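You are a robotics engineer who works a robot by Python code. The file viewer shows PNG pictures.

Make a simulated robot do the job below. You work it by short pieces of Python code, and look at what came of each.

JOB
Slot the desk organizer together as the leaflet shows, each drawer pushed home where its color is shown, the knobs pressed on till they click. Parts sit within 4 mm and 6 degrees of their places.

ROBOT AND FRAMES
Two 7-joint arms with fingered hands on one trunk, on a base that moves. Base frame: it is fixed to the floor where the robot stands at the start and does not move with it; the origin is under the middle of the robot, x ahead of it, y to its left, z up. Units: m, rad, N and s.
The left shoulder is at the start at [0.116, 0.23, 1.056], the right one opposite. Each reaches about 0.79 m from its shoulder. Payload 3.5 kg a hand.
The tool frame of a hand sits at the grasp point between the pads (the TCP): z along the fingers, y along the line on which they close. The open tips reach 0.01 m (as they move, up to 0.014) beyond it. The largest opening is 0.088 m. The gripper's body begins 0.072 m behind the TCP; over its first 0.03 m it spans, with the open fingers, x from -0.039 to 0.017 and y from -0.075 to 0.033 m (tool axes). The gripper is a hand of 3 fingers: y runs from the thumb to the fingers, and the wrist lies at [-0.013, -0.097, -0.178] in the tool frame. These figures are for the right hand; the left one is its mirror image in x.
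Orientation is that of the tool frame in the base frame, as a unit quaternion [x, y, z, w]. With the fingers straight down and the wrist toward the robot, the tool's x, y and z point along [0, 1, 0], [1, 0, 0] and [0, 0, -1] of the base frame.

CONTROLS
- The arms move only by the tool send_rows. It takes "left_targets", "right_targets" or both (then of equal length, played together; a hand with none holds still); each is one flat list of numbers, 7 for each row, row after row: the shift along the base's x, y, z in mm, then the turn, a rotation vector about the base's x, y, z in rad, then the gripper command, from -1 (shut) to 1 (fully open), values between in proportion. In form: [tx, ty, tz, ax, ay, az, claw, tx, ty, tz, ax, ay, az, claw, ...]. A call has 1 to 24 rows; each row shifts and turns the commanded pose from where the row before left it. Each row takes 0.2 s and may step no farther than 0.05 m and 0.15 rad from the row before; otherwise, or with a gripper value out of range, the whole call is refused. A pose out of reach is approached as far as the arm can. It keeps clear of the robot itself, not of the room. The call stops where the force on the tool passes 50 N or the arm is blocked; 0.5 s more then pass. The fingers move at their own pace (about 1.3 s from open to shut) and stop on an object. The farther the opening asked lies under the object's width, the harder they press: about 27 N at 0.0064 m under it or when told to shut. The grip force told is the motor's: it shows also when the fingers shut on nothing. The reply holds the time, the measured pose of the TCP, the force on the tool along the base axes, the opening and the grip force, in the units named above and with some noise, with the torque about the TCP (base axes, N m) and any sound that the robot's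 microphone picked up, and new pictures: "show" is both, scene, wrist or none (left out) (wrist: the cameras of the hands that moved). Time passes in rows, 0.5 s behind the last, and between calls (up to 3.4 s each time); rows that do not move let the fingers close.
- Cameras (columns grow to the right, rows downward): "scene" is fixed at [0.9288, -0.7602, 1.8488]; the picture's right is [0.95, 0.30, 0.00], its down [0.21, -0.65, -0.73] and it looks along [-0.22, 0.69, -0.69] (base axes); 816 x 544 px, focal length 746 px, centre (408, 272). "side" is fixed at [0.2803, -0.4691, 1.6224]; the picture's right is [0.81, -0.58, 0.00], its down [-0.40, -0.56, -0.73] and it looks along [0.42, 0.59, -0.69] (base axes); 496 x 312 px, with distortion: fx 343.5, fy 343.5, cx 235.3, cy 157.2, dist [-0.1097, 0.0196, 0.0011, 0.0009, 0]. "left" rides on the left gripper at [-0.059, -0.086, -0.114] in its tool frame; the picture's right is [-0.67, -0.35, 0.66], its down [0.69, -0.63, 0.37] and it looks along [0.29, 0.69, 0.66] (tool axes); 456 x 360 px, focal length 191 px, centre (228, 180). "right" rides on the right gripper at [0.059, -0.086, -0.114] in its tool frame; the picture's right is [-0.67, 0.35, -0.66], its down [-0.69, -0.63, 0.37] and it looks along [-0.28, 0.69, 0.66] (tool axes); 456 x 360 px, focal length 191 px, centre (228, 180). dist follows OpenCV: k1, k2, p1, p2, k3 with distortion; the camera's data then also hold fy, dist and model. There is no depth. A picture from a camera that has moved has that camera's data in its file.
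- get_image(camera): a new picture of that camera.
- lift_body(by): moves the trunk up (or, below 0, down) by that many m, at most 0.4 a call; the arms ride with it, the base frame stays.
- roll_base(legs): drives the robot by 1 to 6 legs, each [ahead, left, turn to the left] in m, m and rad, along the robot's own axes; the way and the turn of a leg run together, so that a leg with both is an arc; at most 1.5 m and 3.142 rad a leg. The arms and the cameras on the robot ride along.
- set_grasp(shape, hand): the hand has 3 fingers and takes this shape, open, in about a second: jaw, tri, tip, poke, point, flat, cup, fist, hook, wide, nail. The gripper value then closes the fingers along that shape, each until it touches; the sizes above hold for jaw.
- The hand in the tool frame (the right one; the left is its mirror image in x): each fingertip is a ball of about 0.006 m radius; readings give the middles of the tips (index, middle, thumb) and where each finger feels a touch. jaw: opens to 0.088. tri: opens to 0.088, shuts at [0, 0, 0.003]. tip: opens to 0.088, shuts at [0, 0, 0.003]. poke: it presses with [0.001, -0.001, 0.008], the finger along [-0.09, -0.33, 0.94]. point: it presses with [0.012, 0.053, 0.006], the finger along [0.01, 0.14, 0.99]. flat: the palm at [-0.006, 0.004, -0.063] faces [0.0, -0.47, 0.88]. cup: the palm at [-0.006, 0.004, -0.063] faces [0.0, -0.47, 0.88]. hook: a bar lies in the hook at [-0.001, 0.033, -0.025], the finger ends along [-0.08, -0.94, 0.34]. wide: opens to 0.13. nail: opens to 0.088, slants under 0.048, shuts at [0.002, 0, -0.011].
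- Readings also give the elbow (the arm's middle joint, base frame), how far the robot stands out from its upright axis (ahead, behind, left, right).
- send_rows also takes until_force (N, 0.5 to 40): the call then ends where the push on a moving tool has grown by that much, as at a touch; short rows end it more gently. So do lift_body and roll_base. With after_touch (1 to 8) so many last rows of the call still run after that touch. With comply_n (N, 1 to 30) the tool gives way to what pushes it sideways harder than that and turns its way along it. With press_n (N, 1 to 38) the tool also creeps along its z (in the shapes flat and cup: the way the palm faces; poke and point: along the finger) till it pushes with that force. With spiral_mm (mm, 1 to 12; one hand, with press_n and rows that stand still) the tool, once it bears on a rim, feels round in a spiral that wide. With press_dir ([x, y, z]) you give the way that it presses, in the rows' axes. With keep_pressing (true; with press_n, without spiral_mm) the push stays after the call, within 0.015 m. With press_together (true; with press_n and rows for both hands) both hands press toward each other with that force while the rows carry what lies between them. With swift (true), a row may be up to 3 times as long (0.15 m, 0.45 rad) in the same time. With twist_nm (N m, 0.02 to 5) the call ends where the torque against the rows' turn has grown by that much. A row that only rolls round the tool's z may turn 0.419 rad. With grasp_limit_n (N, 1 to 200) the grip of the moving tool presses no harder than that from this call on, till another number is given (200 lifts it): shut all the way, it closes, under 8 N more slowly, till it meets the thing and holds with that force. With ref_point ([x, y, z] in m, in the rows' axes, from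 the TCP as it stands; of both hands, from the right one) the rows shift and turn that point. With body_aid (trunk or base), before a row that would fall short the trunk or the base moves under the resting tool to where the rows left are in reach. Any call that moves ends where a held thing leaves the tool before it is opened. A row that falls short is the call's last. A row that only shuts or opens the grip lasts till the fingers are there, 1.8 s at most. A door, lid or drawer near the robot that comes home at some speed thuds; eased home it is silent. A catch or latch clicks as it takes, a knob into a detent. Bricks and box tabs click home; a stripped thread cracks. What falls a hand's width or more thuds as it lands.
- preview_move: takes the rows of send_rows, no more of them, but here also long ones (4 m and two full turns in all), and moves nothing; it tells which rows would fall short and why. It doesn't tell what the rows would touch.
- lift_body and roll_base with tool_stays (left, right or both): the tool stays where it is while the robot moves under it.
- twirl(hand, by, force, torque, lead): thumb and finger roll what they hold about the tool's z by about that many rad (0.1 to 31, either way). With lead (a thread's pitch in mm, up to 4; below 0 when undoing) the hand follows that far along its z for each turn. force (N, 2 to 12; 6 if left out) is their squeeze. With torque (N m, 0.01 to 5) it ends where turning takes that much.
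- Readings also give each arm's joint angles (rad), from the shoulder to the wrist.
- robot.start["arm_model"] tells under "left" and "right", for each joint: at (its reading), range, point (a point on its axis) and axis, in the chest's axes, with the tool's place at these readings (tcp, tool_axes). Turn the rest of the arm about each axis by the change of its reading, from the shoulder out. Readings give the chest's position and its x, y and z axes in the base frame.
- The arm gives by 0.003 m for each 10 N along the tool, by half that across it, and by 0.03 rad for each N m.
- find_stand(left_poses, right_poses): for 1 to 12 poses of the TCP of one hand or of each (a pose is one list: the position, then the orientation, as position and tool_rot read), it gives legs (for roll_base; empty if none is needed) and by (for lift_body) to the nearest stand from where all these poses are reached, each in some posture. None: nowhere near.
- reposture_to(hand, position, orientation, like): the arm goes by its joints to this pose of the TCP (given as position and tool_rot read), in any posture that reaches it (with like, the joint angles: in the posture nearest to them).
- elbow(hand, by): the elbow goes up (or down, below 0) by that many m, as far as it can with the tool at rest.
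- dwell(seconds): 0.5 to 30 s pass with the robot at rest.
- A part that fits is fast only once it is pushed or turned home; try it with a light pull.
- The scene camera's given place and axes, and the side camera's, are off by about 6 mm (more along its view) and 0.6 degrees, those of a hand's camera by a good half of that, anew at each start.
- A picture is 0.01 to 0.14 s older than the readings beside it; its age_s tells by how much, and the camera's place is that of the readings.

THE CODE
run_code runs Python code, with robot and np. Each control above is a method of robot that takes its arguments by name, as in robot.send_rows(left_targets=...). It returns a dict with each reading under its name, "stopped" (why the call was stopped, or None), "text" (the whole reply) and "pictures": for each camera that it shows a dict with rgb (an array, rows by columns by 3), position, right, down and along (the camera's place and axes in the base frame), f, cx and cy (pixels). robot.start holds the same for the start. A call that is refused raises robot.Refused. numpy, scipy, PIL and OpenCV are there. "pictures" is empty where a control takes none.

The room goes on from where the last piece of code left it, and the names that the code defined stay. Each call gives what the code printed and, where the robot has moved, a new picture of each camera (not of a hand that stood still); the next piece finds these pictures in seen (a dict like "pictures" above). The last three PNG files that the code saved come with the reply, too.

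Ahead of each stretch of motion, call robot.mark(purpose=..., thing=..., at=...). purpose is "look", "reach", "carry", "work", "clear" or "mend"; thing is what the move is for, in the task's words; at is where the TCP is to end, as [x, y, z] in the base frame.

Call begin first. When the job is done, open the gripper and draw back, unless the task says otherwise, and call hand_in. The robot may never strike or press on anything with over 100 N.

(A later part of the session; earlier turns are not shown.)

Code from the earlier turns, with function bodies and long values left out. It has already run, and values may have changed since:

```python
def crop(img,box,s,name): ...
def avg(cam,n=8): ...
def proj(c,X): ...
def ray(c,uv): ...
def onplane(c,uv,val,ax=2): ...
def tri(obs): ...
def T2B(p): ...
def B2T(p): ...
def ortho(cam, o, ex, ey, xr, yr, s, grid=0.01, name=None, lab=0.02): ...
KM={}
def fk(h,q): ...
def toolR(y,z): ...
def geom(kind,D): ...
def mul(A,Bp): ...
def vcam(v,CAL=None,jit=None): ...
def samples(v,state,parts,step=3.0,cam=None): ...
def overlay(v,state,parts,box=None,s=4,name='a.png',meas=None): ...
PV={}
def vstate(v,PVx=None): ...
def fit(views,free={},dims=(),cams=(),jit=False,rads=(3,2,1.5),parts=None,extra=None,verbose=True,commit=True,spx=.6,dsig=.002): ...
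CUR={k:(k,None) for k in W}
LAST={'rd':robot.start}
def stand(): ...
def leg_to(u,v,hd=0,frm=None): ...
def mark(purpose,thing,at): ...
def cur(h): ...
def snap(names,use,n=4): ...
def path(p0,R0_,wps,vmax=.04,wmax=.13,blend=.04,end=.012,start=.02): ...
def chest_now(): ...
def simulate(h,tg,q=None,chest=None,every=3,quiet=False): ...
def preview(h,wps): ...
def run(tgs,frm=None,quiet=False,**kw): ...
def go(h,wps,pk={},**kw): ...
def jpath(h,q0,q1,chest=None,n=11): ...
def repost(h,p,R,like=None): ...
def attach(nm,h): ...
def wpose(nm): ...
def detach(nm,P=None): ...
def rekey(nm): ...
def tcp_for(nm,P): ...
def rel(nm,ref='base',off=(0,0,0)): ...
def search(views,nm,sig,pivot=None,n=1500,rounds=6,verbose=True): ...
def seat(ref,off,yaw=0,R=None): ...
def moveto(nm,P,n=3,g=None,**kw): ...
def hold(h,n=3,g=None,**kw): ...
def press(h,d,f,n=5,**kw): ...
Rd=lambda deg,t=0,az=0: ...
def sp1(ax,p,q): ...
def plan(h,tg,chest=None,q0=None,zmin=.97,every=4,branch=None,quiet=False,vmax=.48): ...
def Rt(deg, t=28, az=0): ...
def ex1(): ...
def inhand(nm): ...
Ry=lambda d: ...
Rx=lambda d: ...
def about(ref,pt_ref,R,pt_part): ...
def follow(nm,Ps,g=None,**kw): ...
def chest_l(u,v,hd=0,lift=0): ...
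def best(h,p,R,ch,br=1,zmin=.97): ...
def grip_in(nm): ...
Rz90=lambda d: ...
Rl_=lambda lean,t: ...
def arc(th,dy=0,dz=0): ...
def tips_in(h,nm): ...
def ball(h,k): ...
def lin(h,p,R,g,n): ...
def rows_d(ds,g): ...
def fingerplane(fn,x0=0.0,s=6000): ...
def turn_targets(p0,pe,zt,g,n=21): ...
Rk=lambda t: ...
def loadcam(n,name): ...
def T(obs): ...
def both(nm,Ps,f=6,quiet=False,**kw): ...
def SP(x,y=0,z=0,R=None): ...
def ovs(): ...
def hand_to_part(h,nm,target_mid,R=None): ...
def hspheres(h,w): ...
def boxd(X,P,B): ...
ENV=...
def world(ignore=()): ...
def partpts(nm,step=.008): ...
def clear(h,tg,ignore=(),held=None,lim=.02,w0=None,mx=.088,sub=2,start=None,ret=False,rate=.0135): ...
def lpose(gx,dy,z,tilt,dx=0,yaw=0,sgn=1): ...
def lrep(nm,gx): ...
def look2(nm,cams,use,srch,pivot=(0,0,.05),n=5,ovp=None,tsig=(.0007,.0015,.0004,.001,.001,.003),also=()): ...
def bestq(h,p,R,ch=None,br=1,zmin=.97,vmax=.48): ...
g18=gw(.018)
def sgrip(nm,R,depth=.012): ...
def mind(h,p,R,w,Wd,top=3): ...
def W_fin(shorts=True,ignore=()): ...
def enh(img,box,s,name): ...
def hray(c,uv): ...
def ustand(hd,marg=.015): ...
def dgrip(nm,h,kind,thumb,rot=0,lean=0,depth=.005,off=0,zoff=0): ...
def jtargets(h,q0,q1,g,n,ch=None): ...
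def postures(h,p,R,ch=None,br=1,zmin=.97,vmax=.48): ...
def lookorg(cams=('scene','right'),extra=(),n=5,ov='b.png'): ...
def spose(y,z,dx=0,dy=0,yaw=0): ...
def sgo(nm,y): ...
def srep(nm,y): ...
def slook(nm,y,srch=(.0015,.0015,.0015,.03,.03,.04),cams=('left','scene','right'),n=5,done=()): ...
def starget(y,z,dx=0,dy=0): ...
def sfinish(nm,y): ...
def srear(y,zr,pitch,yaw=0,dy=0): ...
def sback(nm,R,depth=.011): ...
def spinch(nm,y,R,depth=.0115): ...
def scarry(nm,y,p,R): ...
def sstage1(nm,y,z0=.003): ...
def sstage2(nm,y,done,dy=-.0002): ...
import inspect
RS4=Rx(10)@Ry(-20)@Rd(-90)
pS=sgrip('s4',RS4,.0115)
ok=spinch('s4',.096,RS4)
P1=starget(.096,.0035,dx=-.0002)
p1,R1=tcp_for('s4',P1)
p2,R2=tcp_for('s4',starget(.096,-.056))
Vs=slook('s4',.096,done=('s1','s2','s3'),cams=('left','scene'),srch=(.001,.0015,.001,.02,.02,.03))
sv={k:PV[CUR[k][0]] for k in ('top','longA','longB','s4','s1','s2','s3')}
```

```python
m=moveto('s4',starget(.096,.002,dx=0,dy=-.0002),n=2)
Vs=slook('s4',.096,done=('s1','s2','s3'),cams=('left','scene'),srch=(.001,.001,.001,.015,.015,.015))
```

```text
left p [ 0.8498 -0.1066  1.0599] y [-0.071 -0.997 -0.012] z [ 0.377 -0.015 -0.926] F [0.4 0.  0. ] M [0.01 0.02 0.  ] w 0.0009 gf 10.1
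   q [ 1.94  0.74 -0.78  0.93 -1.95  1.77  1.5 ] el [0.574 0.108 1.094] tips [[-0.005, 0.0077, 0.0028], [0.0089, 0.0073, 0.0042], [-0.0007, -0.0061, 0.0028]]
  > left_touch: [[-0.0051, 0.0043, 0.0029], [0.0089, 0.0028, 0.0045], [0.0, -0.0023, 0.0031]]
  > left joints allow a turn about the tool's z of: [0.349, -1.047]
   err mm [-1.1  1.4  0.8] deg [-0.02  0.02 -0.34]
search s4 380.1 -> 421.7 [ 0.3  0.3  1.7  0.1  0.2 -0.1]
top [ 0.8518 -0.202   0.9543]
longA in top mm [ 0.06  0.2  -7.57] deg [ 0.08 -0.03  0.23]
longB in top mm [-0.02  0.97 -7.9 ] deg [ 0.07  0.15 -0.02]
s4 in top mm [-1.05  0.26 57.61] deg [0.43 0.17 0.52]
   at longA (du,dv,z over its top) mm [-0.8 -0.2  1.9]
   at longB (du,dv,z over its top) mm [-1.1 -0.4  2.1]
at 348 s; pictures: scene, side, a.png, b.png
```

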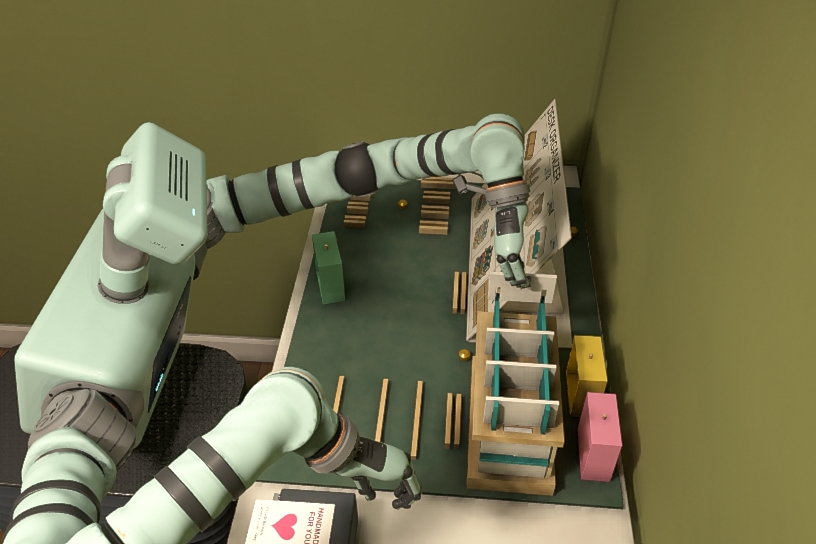

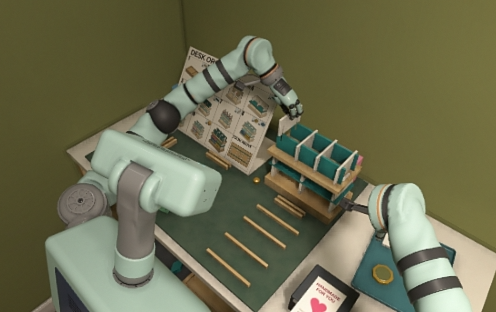

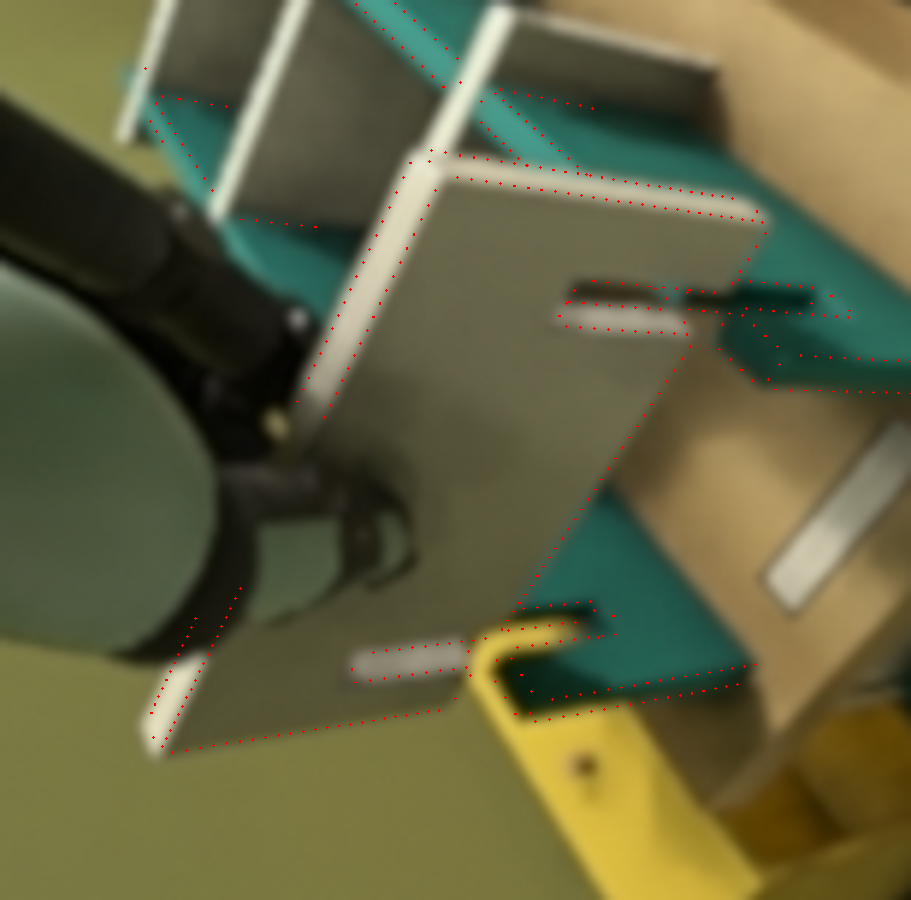

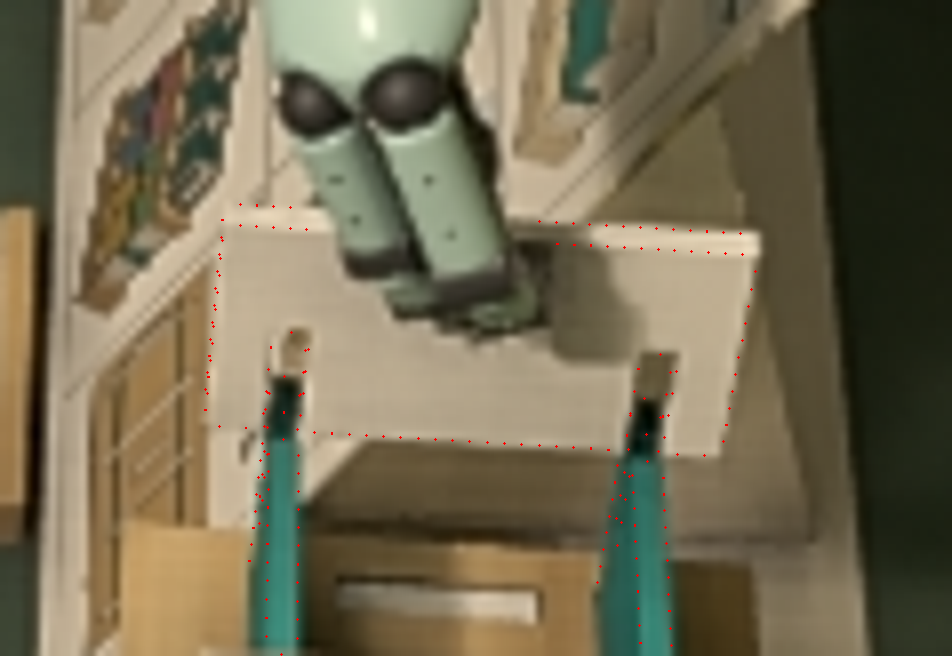

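```python
mark('carry','short divider',cur('left')[0]-[0,0,.026])
m=follow('s4',[starget(.096,z,dx=.0002,dy=-.0002) for z in (.0015,0,-.003,-.008,-.014,-.020,-.0235)])
Vs=slook('s4',.096,done=('s1','s2','s3'),cams=('left','scene'))
```

```text
left p [ 0.8517 -0.1061  1.0347] y [-0.07  -0.998 -0.008] z [ 0.381 -0.02  -0.924] F [0.8 0.  0. ] M [-0.01  0.02  0.03] w 0.0009 gf 9.8
   q [ 1.86  0.76 -0.76  1.01 -1.95  1.71  1.54] el [0.576 0.117 1.075] tips [[-0.005, 0.0077, 0.0028], [0.0089, 0.0073, 0.0042], [-0.0007, -0.0061, 0.0028]]
  > left_touch: [[-0.0045, 0.0042, 0.0024], [0.0098, 0.0028, 0.0036], [0.0002, -0.0023, 0.003]]
  > left joints allow a turn about the tool's z of: [0.349, -1.047]
   err mm [0.9 0.  0.3] deg [ 0.19 -0.16 -0.05]
search s4 292.8 -> 347.4 [-0.2  1.  -0.7 -0.6  0.2  0. ]
top [ 0.8517 -0.2031  0.955 ]
longA in top mm [ 0.28 -0.08 -7.65] deg [ 0.1  -0.21  0.25]
longB in top mm [ 0.05  0.33 -8.01] deg [ 0.08  0.09 -0.01]
s4 in top mm [ 0.52  0.34 32.53] deg [-0.34 -0.2   0.24]
   at longA (du,dv,z over its top) mm [  0.7   0.3 -23.3]
   at longB (du,dv,z over its top) mm [  0.5   0.2 -22.7]
at 350 s; pictures: scene, left, side, a.png, b.png
```

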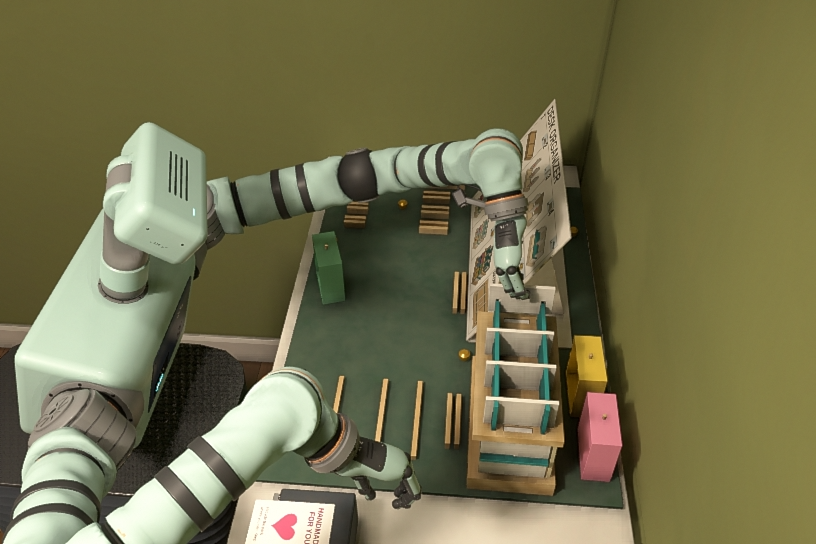

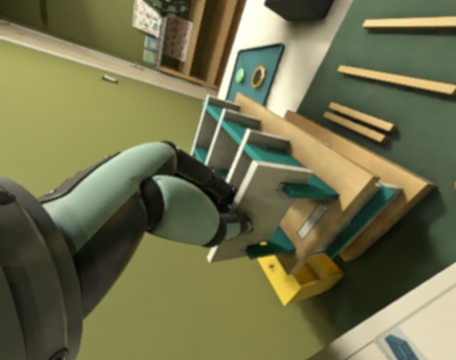

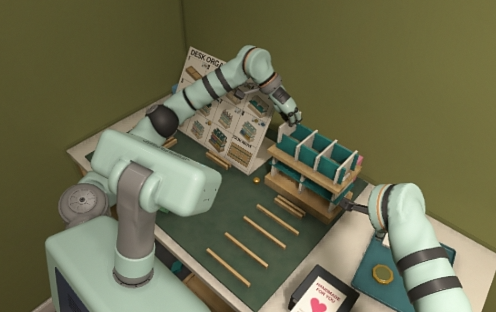

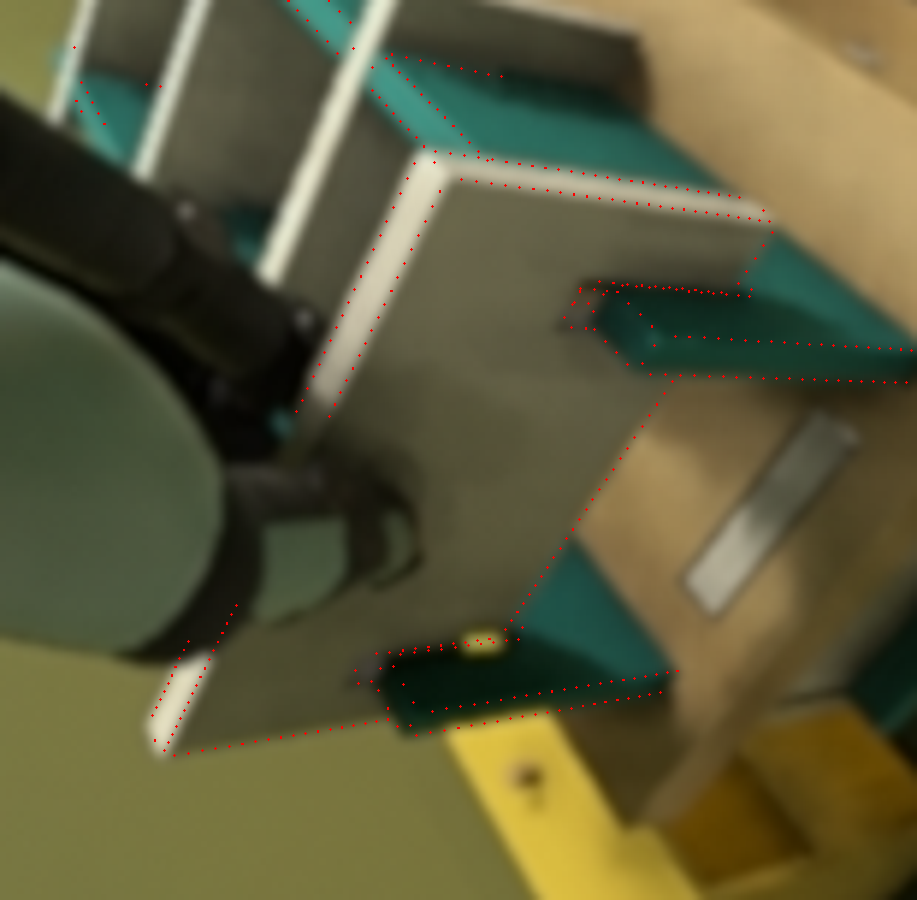

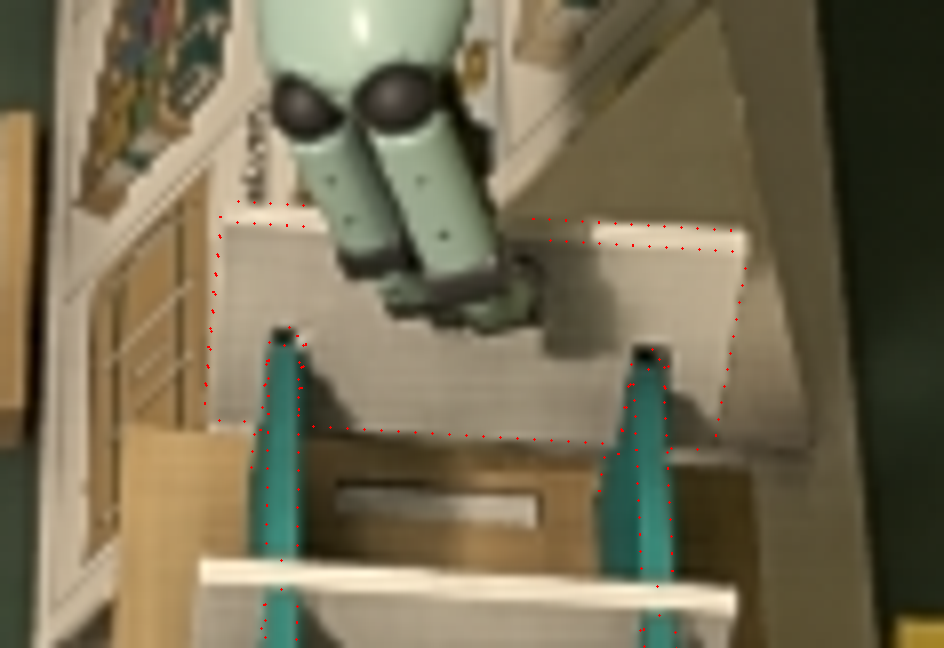

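```python
sstage2('s4',.096,('s1','s2','s3'),dy=-.0003)
```

```text
search s4 290.1 -> 327.4 [ 0.2 -0.6 -1.6 -0.   0.3 -0.9]
top [ 0.8515 -0.2031  0.9553]
longA in top mm [ 0.08  0.27 -7.62] deg [ 0.09 -0.05  0.32]
longB in top mm [-0.07  0.45 -8.07] deg [0.08 0.28 0.04]
s4 in top mm [-0.05  0.16 24.13] deg [0.11 0.16 0.29]
   at longA (du,dv,z over its top) mm [  0.3  -0.3 -31.5]
   at longB (du,dv,z over its top) mm [  0.1  -0.1 -31.3]
STOPPED: stopped in row 6 (left hand): the force on the tool changed by as much as was asked; the commanded pose now lies on the row's line, as far along as the tool got
left p [ 0.8504 -0.1065  1.0022] y [-0.069 -0.998 -0.012] z [ 0.378 -0.015 -0.926] F [1.  0.3 1.3] M [ 0.01 -0.    0.  ] w 0.0009 gf 9.8
   q [ 1.79  0.77 -0.76  1.08 -1.95  1.66  1.57] el [0.574 0.128 1.053] tips [[-0.0051, 0.0072, 0.0038], [0.0094, 0.0073, 0.003], [-0.0007, -0.0061, 0.0028]]
  > left_touch: [[-0.0052, 0.0039, 0.0029], [0.0092, 0.0025, 0.0035], [0.0, -0.0022, 0.0032]]
  > left joints allow a turn about the tool's z of: [0.524, -1.047]
  > stopped in row 6 (left hand): the force on the tool changed by as much as was asked; the commanded pose now lies on the row's line, as far along as the tool got
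   err mm [-0.4  1.   3.3] deg [-0.07 -0.22  0.23]
search s4 234.4 -> 300.2 [-0.   1.1 -0.7 -0.4 -0.3 -0.5]
top [ 0.8515 -0.203   0.9553]
longA in top mm [-0.05  0.39 -7.41] deg [0.13 0.19 0.31]
longB in top mm [-0.33  0.5  -7.76] deg [0.11 0.4  0.07]
s4 in top mm [-0.6  -0.15  1.25] deg [-0.5   0.17  0.57]
   at longA (du,dv,z over its top) mm [ -0.2  -0.9 -54.7]
   at longB (du,dv,z over its top) mm [ -0.1  -0.3 -54.5]
at 353 s; pictures: scene, left, side, a.png, b.png
```

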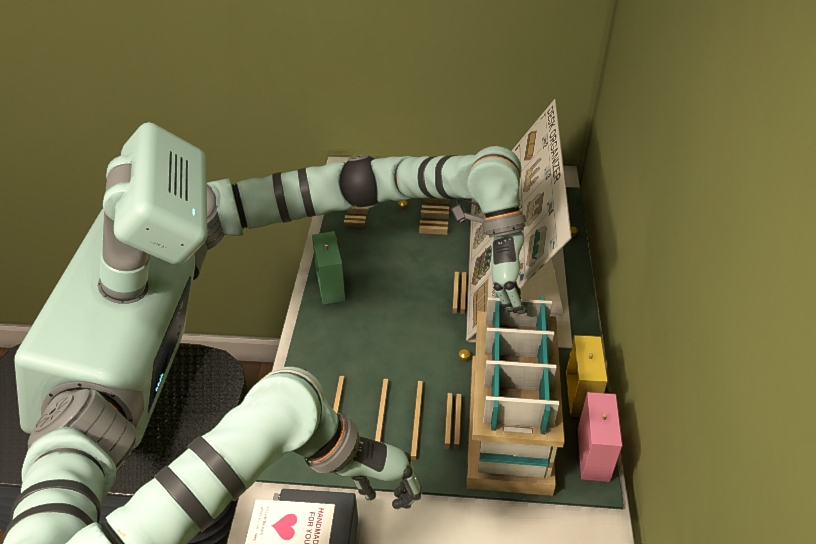

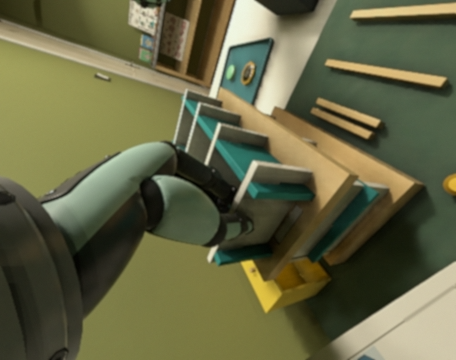

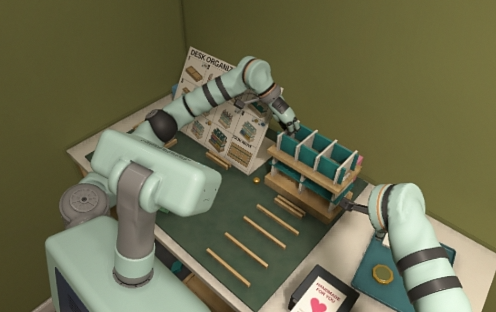

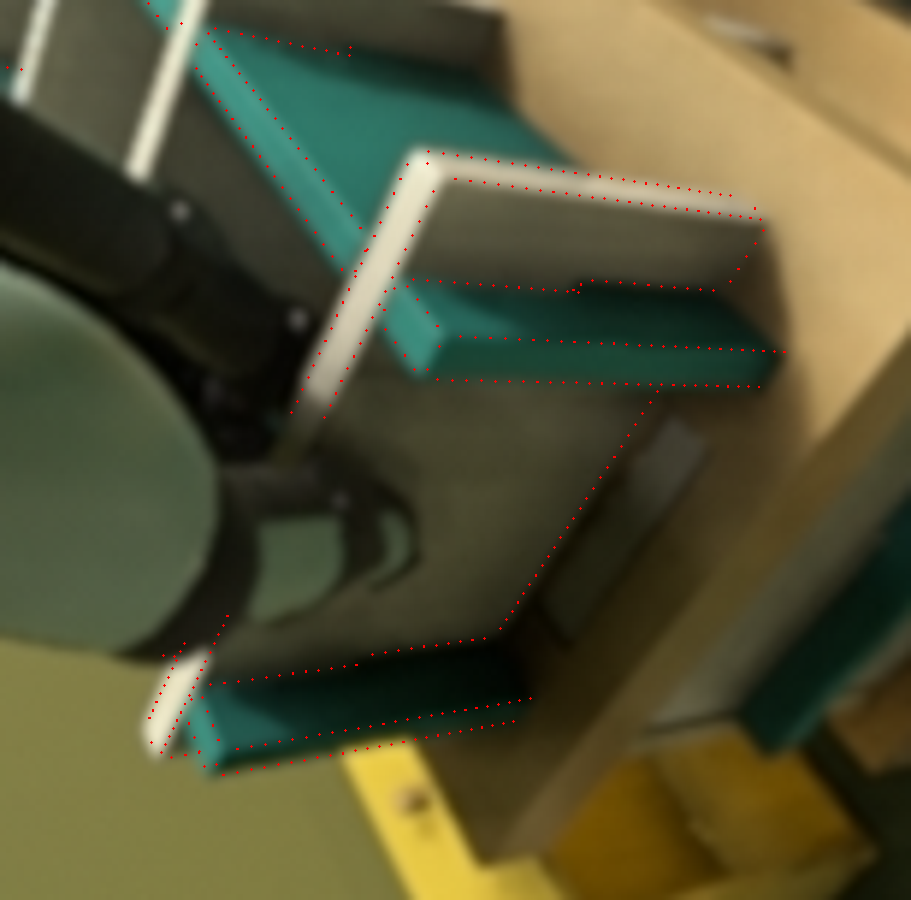

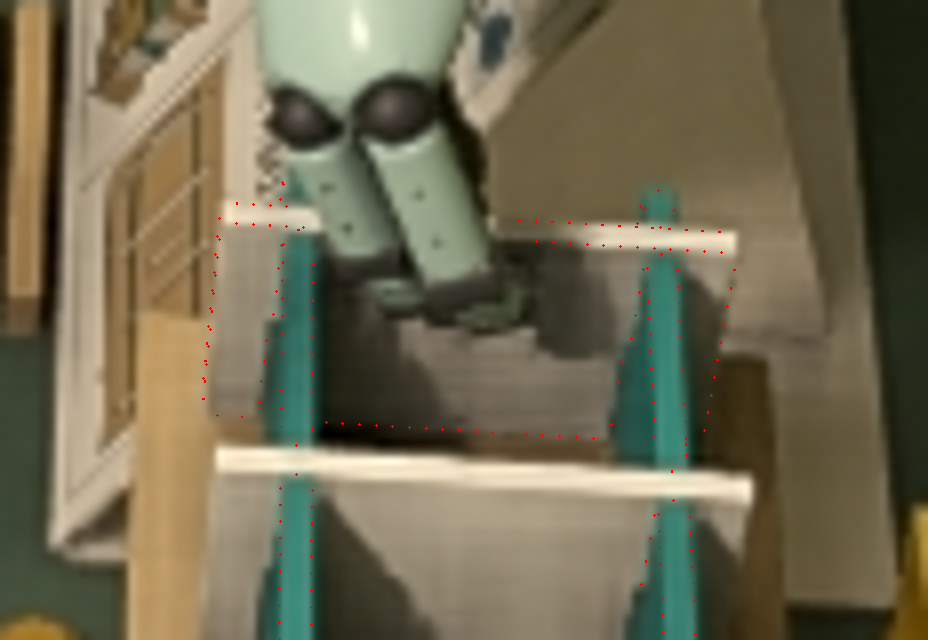

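```python
detach('s4')
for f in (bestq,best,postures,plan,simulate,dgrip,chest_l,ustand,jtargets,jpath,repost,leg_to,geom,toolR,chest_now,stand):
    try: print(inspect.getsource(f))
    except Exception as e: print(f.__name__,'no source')
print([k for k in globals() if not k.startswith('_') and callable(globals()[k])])
```

```text
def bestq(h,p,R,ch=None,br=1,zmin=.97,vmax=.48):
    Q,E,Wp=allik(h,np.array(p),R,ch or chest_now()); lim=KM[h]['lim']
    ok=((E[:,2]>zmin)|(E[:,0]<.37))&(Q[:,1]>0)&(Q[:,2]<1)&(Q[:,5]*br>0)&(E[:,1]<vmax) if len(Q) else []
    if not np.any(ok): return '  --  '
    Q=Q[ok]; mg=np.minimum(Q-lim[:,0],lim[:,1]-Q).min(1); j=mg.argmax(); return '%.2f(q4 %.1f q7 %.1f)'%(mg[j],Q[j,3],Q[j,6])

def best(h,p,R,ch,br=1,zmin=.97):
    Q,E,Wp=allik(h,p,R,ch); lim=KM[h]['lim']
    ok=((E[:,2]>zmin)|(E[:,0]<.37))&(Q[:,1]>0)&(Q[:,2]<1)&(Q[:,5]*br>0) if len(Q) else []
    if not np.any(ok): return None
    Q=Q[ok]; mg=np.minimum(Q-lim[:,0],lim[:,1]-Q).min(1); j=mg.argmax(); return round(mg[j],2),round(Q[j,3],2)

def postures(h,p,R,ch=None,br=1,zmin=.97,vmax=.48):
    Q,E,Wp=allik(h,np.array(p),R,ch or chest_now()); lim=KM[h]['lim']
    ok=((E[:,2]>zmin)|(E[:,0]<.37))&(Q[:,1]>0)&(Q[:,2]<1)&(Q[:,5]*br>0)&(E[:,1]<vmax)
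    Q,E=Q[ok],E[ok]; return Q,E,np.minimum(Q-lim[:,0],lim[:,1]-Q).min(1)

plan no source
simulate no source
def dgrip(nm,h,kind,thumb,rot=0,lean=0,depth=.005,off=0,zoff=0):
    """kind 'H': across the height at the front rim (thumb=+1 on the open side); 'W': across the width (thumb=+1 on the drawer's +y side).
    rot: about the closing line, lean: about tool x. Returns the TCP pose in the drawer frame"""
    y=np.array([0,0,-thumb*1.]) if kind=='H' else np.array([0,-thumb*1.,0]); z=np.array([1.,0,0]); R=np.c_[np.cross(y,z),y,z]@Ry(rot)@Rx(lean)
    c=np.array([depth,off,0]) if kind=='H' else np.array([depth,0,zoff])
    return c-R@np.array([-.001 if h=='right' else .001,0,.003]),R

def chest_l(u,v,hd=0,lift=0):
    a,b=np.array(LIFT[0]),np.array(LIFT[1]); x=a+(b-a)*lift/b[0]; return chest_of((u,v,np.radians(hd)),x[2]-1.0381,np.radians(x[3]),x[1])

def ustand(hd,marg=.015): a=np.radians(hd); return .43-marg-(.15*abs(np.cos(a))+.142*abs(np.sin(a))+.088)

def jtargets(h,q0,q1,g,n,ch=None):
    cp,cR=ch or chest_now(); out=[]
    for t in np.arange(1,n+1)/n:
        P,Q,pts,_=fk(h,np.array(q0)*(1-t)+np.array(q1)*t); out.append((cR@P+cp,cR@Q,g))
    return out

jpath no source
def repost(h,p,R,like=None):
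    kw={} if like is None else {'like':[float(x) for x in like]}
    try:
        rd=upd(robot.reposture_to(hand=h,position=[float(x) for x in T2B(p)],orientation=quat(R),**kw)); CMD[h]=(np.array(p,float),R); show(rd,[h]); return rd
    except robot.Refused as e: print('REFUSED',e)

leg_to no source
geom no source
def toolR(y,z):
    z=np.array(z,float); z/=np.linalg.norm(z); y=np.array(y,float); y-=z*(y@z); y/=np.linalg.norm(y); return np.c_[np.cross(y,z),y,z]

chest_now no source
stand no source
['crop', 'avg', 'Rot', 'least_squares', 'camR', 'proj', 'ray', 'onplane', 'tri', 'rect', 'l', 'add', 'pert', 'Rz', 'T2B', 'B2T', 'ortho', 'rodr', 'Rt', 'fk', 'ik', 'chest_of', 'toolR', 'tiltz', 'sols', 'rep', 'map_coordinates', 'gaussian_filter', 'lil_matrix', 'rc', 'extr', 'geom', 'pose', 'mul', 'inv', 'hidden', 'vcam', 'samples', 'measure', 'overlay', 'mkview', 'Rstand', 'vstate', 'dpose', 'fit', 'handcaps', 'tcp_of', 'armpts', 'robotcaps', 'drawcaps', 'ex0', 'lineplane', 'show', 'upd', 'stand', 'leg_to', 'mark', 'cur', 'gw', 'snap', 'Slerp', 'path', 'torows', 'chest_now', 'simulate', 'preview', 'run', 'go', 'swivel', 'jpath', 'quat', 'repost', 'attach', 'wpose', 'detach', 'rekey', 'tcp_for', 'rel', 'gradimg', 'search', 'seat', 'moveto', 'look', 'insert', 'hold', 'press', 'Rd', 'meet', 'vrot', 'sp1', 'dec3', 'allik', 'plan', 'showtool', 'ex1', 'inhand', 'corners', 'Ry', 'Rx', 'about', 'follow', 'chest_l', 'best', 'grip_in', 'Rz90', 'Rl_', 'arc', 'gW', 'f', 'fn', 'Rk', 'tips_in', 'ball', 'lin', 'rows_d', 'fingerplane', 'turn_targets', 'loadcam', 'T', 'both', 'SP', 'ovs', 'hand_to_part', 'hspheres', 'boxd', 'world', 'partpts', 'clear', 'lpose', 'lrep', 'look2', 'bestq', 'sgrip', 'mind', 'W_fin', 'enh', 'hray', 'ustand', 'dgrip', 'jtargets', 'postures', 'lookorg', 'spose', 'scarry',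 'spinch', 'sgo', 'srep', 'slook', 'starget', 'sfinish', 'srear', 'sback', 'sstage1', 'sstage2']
at 353 s; pictures: none, as the robot has not moved
```

```python
found=[]
def scan(o,nm,d=0):
    if isinstance(o,dict):
        if 'rgb' in o and 'position' in o: found.append((nm,o)); return
        if d<3:
            for k,v in list(o.items())[:400]: scan(v,nm+'.'+str(k),d+1)
    elif isinstance(o,(list,tuple)) and d<3:
        for i,v in enumerate(o[:800]):
            if isinstance(v,(dict,list,tuple)): scan(v,nm+'[%d]'%i,d+1)
for k,v in list(globals().items()):
    if not k.startswith('_') and k!='found': scan(v,k)
print(len(found))
Xb=T2B((.9118,.4364,.86)); out=[]; ids=set()
for nm,c in found:
    if id(c['rgb']) in ids or c['rgb'].shape[0]!=360: continue
    ids.add(id(c['rgb']))
    try:
        uv=np.ravel(proj(c,Xb)); pos=B2T(np.array(c['position']))
        if (Xb-np.array(c['position']))@np.array(c['along'])>0 and 0<uv[0]<456 and 0<uv[1]<375: out.append((nm,uv.round(0),pos.round(2)))
    except Exception as e: pass
for o in out: print(o)
for k in ('blue','yellow','pink','green','leaf'): print(k,wpose(k)[0].round(4),wpose(k)[1].round(2).tolist())
```

```text
55
('L0', array([195., 178.]), array([0.39, 0.29, 1.21]))
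('V1[0].cam', array([195., 192.]), array([0.48, 0.17, 1.21]))
('VV[11].cam', array([396., 120.]), array([0.7 , 0.31, 1.04]))
('VV[13].cam', array([ 86., 216.]), array([0.62, 0.07, 1.12]))
blue [0.9118 0.4364 0.9088] [[0.0, 1.0, 0.05], [0.0, 0.05, -1.0], [-1.0, 0.0, 0.0]]
yellow [ 0.9756 -0.1273  0.9089] [[0.0, 0.01, -1.0], [0.0, -1.0, -0.01], [-1.0, 0.0, 0.0]]
pink [ 0.9854 -0.2449  0.9086] [[0.0, 0.03, 1.0], [0.0, 1.0, -0.03], [-1.0, 0.0, 0.0]]
green [0.5042 0.1027 0.909 ] [[0.0, 0.3, -0.95], [0.0, -0.95, -0.3], [-1.0, 0.0, 0.0]]
leaf [0.8535 0.185  0.941 ] [[0.87, 0.0, 0.5], [0.0, 1.0, 0.0], [-0.5, 0.0, 0.87]]
at 353 s; pictures: none, as the robot has not moved
```

```python
from PIL import Image
ims=[]
for nm,uv,pos in out:
    c=dict(found)[nm]; x,y=int(uv[0]),int(uv[1]); im=Image.fromarray(np.clip(c['rgb'],0,255).astype('uint8')).crop((x-40,y-40,x+40,y+40)).resize((480,480),Image.BICUBIC); ims.append(im)
W=Image.new('RGB',(960,960))
for i,im in enumerate(ims): W.paste(im,((i%2)*480,(i//2)*480))
W.save('a.png')
c=avg('side',8); crop(c['rgb'],(150,65,210,115),14,'b.png')
```

```text
at 353 s; pictures: a.png, b.png
```

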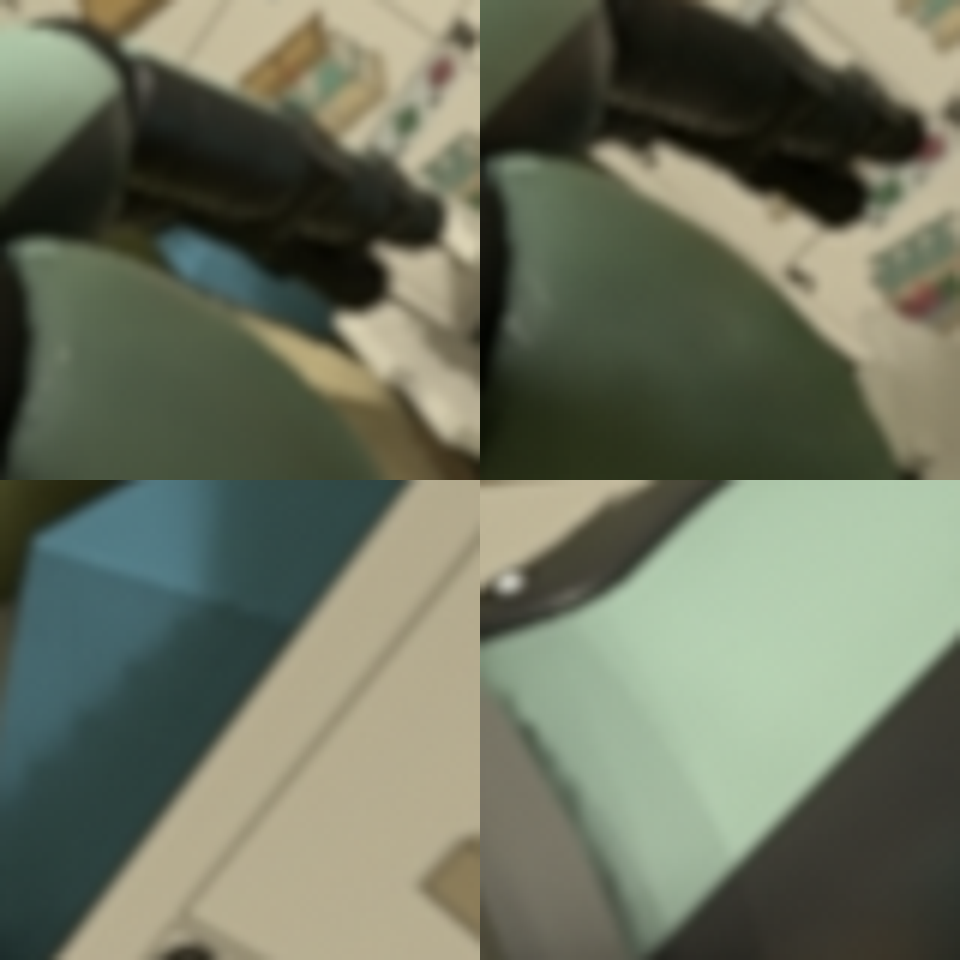

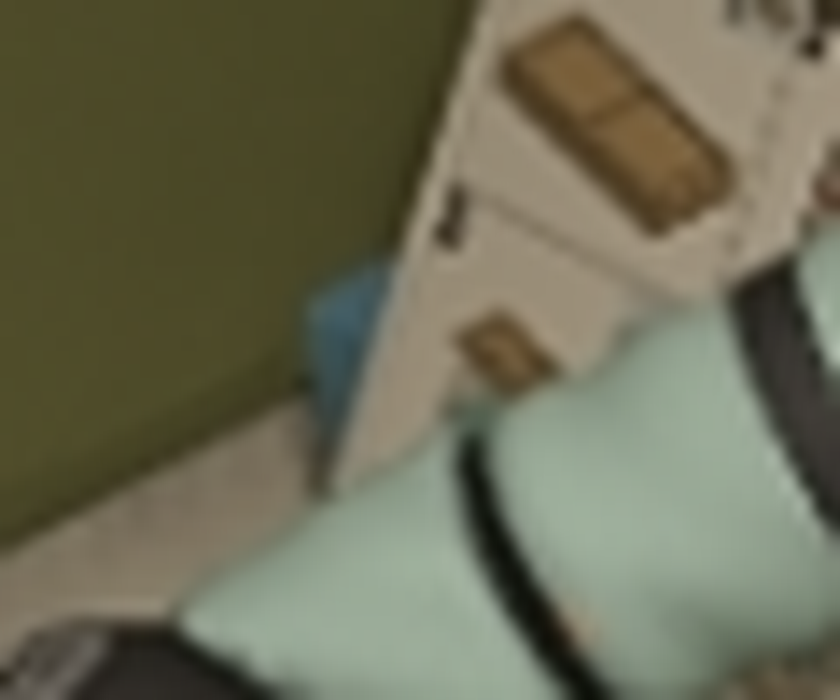

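```python
Pb=wpose('blue'); Rb=Pb[1]@Rx(180); PV[CUR['blue'][0]]=(Pb[0],Rb); print(Rb.round(2))
Wd=world(('blue',))
print(KM['left']['lim'].round(2).tolist()); print(KM['right']['lim'].round(2).tolist())
print({k:np.round(v,3).tolist() for k,v in ENV.items()})
for rot in (-30,-20,-10,0,10,20):
    for lean in (-14,-10,-6,6,10,14):
        G=dgrip('blue','left','H',1,rot,lean); p,R=mul(wpose('blue'),G); wr=p+R@[.013,-.097,-.178]
        if wr[1]>.53 or wr[0]>.94: continue
        print(rot,lean,wr.round(3),[(float(a),b,c) for a,b,c in mind('left',p,R,.056,Wd,3)],[bestq('left',p,R,chest_l(ustand(hd),v,hd,lf),vmax=.49) for hd,v,lf in ((0,.2,0),(0,.2,-.06),(-20,.2,0),(-30,.2,0))])
```

```text
[[ 0.   -1.   -0.05]
 [ 0.   -0.05  1.  ]
 [-1.    0.    0.  ]]
[[-1.15, 2.97], [-0.4, 2.57], [-2.57, 2.57], [0.03, 2.51], [-2.86, 2.86], [-2.86, 2.86], [-3.0, 3.0]]
[[-1.15, 2.97], [-0.4, 2.57], [-2.57, 2.57], [0.03, 2.51], [-2.86, 2.86], [-2.86, 2.86], [-3.0, 3.0]]
{'table': [[0.43, -1.0, 0.7], [1.04, 0.56, 0.811]], 'bwall': [[1.049, -1.0, 0.0], [1.2, 0.0, 2.0]], 'lwall': [[-1.0, 0.564, 0.0], [1.2, 0.7, 2.0]], 'bbox': [[0.48, -0.52, 0.8], [0.625, -0.38, 0.877]], 'holdB': [[0.748, -0.251, 0.81], [0.771, -0.15, 0.824]], 'holdA': [[0.749, 0.047, 0.81], [0.772, 0.148, 0.824]], 'rails': [[0.634, -0.278, 0.81], [0.695, -0.122, 0.821]], 'riser': [[0.48, -0.28, 0.81], [0.565, -0.12, 0.822]], 'lfoot': [[0.777, -0.025, 0.81], [0.968, 0.395, 0.814]], 'lstrut': [[0.915, 0.06, 0.81], [0.968, 0.31, 1.0]], 'bwall2': [[1.043, 0.0, 0.0], [1.2, 1.0, 2.0]]}
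0 6 [0.92  0.514 1.094] [(1.5, 'lwall', 'wrist'), (16.3, 'leaf', 'palm'), (70.5, 'lstrut', 'idx')] ['  --  ', '  --  ', '  --  ', '  --  ']
0 10 [0.921 0.501 1.099] [(15.0, 'leaf', 'palm'), (15.0, 'lwall', 'wrist'), (68.6, 'lstrut', 'idx')] ['  --  ', '  --  ', '  --  ', '  --  ']
0 14 [0.921 0.487 1.103] [(12.8, 'leaf', 'palm'), (28.7, 'lwall', 'wrist'), (66.9, 'lstrut', 'idx')] ['  --  ', '  --  ', '  --  ', '  --  ']
10 6 [0.887 0.513 1.093] [(3.2, 'lwall', 'wrist'), (8.3, 'leaf', 'palm'), (70.7, 'lstrut', 'mid')] ['  --  ', '0.33(q4 0.6 q7 0.6)', '0.38(q4 0.7 q7 0.5)', '0.34(q4 0.8 q7 1.0)']
10 10 [0.887 0.499 1.098] [(6.4, 'leaf', 'palm'), (16.6, 'lwall', 'wrist'), (68.8, 'lstrut', 'mid')] ['  --  ', '0.33(q4 0.6 q7 0.6)', '0.38(q4 0.7 q7 0.5)', '0.27(q4 0.8 q7 0.5)']
10 14 [0.887 0.486 1.102] [(4.7, 'leaf', 'palm'), (30.4, 'lwall', 'wrist'), (67.1, 'lstrut', 'mid')] ['  --  ', '0.32(q4 0.6 q7 0.4)', '0.38(q4 0.7 q7 0.5)', '0.29(q4 0.8 q7 1.1)']
20 6 [0.854 0.511 1.087] [(3.1, 'leaf', 'palm'), (4.7, 'lwall', 'wrist'), (70.4, 'lstrut', 'mid')] ['0.60(q4 0.8 q7 0.5)', '  --  ', '  --  ', '0.25(q4 1.1 q7 0.8)']
20 10 [0.853 0.498 1.091] [(-0.1, 'leaf', 'palm'), (18.3, 'lwall', 'wrist'), (68.5, 'lstrut', 'mid')] ['0.60(q4 0.8 q7 0.5)', '  --  ', '  --  ', '0.27(q4 1.1 q7 1.0)']
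20 14 [0.853 0.484 1.095] [(-1.3, 'leaf', 'palm'), (32.1, 'lwall', 'wrist'), (66.9, 'lstrut', 'mid')] ['0.60(q4 0.8 q7 0.6)', '  --  ', '  --  ', '0.25(q4 1.1 q7 1.1)']
at 353 s; pictures: none, as the robot has not moved
```

```python
def fm(a): return [(float(x),b,c) for x,b,c in a]
def shoulder(h,ch):
    P,Q,pts,_=fk(h,np.zeros(7)); return ch[1]@np.array(pts[1])+ch[0]
for hd in (0,-15,-20,-30,-45): print(hd,round(ustand(hd),3),[shoulder('left',chest_l(ustand(hd),.2,hd,lf)).round(3) for lf in (0,-.03,-.06)])
for rot,lean,off in ((5,9,0),(10,9,-.01),(10,9,-.015),(15,9,-.015),(15,9,-.02),(20,9,-.02)):
    G=dgrip('blue','left','H',1,rot,lean,off=off); p,R=mul(wpose('blue'),G); wr=p+R@[.013,-.097,-.178]
    print(rot,lean,off,p.round(3),wr.round(3),fm(mind('left',p,R,.056,Wd,2)),fm(mind('left',p+[0,0,.02],R,.056,Wd,1)))
    print('     ',[bestq('left',p+[0,0,.02],R,chest_l(ustand(hd),v,hd,lf),vmax=.49) for hd,v,lf in ((0,.21,-.06),(-20,.2,0),(-20,.22,-.03),(-30,.2,0),(-30,.25,0),(-45,.25,0))])
print(LAST['rd']['text'])
```

```text
0 0.177 [array([0.273, 0.44 , 1.026]), array([0.287, 0.44 , 0.989]), array([0.302, 0.44 , 0.952])]
-15 0.145 [array([0.3  , 0.407, 1.026]), array([0.314, 0.403, 0.989]), array([0.328, 0.4  , 0.952])]
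-20 0.137 [array([0.31 , 0.393, 1.026]), array([0.323, 0.388, 0.989]), array([0.337, 0.383, 0.952])]
-30 0.126 [array([0.329, 0.36 , 1.026]), array([0.342, 0.353, 0.989]), array([0.354, 0.346, 0.952])]
-45 0.121 [array([0.358, 0.302, 1.026]), array([0.368, 0.292, 0.989]), array([0.379, 0.282, 0.952])]
5 9 0 [0.911 0.436 0.907] [0.904 0.504 1.098] [(10.7, 'leaf', 'palm'), (12.4, 'lwall', 'wrist')] [(2.8, 'leaf', 'palm')]
      ['  --  ', '0.18(q4 0.2 q7 0.6)', '0.23(q4 0.6 q7 0.6)', '0.50(q4 0.5 q7 0.9)', '0.23(q4 0.7 q7 0.6)', '0.56(q4 0.8 q7 1.0)']
10 9 -0.01 [0.92  0.436 0.907] [0.897 0.503 1.097] [(12.7, 'lwall', 'wrist'), (14.5, 'leaf', 'palm')] [(5.9, 'leaf', 'palm')]
      ['0.27(q4 0.3 q7 0.7)', '0.46(q4 0.5 q7 0.5)', '0.26(q4 0.7 q7 0.5)', '0.61(q4 0.6 q7 1.0)', '0.28(q4 0.8 q7 0.5)', '0.52(q4 0.9 q7 1.0)']
10 9 -0.015 [0.925 0.437 0.907] [0.902 0.504 1.097] [(12.5, 'lwall', 'wrist'), (18.1, 'leaf', 'palm')] [(9.6, 'leaf', 'palm')]
      ['  --  ', '0.32(q4 0.4 q7 0.6)', '0.32(q4 0.6 q7 0.5)', '0.54(q4 0.6 q7 1.0)', '0.32(q4 0.7 q7 0.5)', '0.56(q4 0.8 q7 1.0)']
15 9 -0.015 [0.925 0.437 0.906] [0.885 0.503 1.094] [(13.3, 'lwall', 'wrist'), (14.6, 'leaf', 'palm')] [(6.1, 'leaf', 'palm')]
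      ['0.44(q4 0.6 q7 0.5)', '0.47(q4 0.7 q7 0.5)', '0.28(q4 0.8 q7 0.5)', '0.32(q4 0.8 q7 0.4)', '0.30(q4 0.9 q7 0.6)', '0.48(q4 1.0 q7 1.0)']
15 9 -0.02 [0.93  0.437 0.906] [0.89  0.503 1.094] [(13.1, 'lwall', 'wrist'), (17.8, 'leaf', 'palm')] [(9.8, 'leaf', 'palm')]
      ['0.49(q4 0.5 q7 0.6)', '0.53(q4 0.6 q7 0.5)', '0.31(q4 0.8 q7 0.5)', '0.44(q4 0.7 q7 1.0)', '0.34(q4 0.9 q7 0.5)', '0.49(q4 1.0 q7 1.0)']
20 9 -0.02 [0.93  0.437 0.906] [0.874 0.502 1.09 ] [(13.9, 'lwall', 'wrist'), (14.6, 'leaf', 'palm')] [(6.5, 'leaf', 'palm')]
      ['0.43(q4 0.8 q7 0.4)', '0.47(q4 0.8 q7 0.4)', '0.23(q4 1.0 q7 0.3)', '0.36(q4 0.9 q7 0.4)', '0.30(q4 1.0 q7 0.4)', '0.43(q4 1.1 q7 0.9)']
time_s: 353.3
left_position: [0.8542, 0.0696, 1.0022]
left_tool_rot: [0.979, 0.066, 0.192, -0.019]
left_ft_force: [0.9, 0.5, 1.3]
left_ft_torque: [0.01, 0.0, 0.0]
left_grip_width: 0.0009
left_gripper_force: 9.8
left_shape: jaw
left_fingertips: [[-0.0051, 0.0072, 0.0038], [0.0094, 0.0073, 0.003], [-0.0007, -0.0061, 0.0028]]
left_touch: [[-0.0052, 0.0039, 0.0029], [0.0092, 0.0025, 0.0035], [0.0, -0.0022, 0.0032]]
left_joint angles: [1.791, 0.768, -0.757, 1.084, -1.953, 1.658, 1.571]
left_elbow: [0.5354, 0.243, 1.0531]
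right_position: [0.7616, -0.3222, 1.0378]
right_tool_rot: [0.63, 0.777, -0.002, 0.003]
right_ft_force: [0.5, 0.7, 0.6]
right_ft_torque: [0.0, 0.0, -0.02]
right_grip_width: 0.0189
right_gripper_force: 0.0
right_shape: jaw
right_fingertips: [[0.005, 0.0162, 0.0029], [-0.0106, 0.015, 0.0033], [-0.0005, -0.0168, 0.0018]]
right_joint angles: [2.477, 1.689, -1.689, 2.077, -2.002, 1.555, -2.686]
right_elbow: [0.5108, -0.5916, 1.1641]
left joints allow a turn about the tool's z of: [0.524, -1.047]
trunk travel left (down, up): [-0.111, 0.343]
robot x, y, heading: [0.2017, -0.1619, 0.208]
stands out: [0.707, 0.264, 0.399, 0.563]
chest position: [0.2634, -0.1458, 1.0222]
chest axes: [[0.9305, 0.1974, -0.3084], [-0.2073, 0.9783, 0.0007], [0.3018, 0.0633, 0.9513]]
stopped in row 6 (left hand): the force on the tool changed by as much as was asked; the commanded pose now lies on the row's line, as far along as the tool got
at 353 s; pictures: none, as the robot has not moved
```

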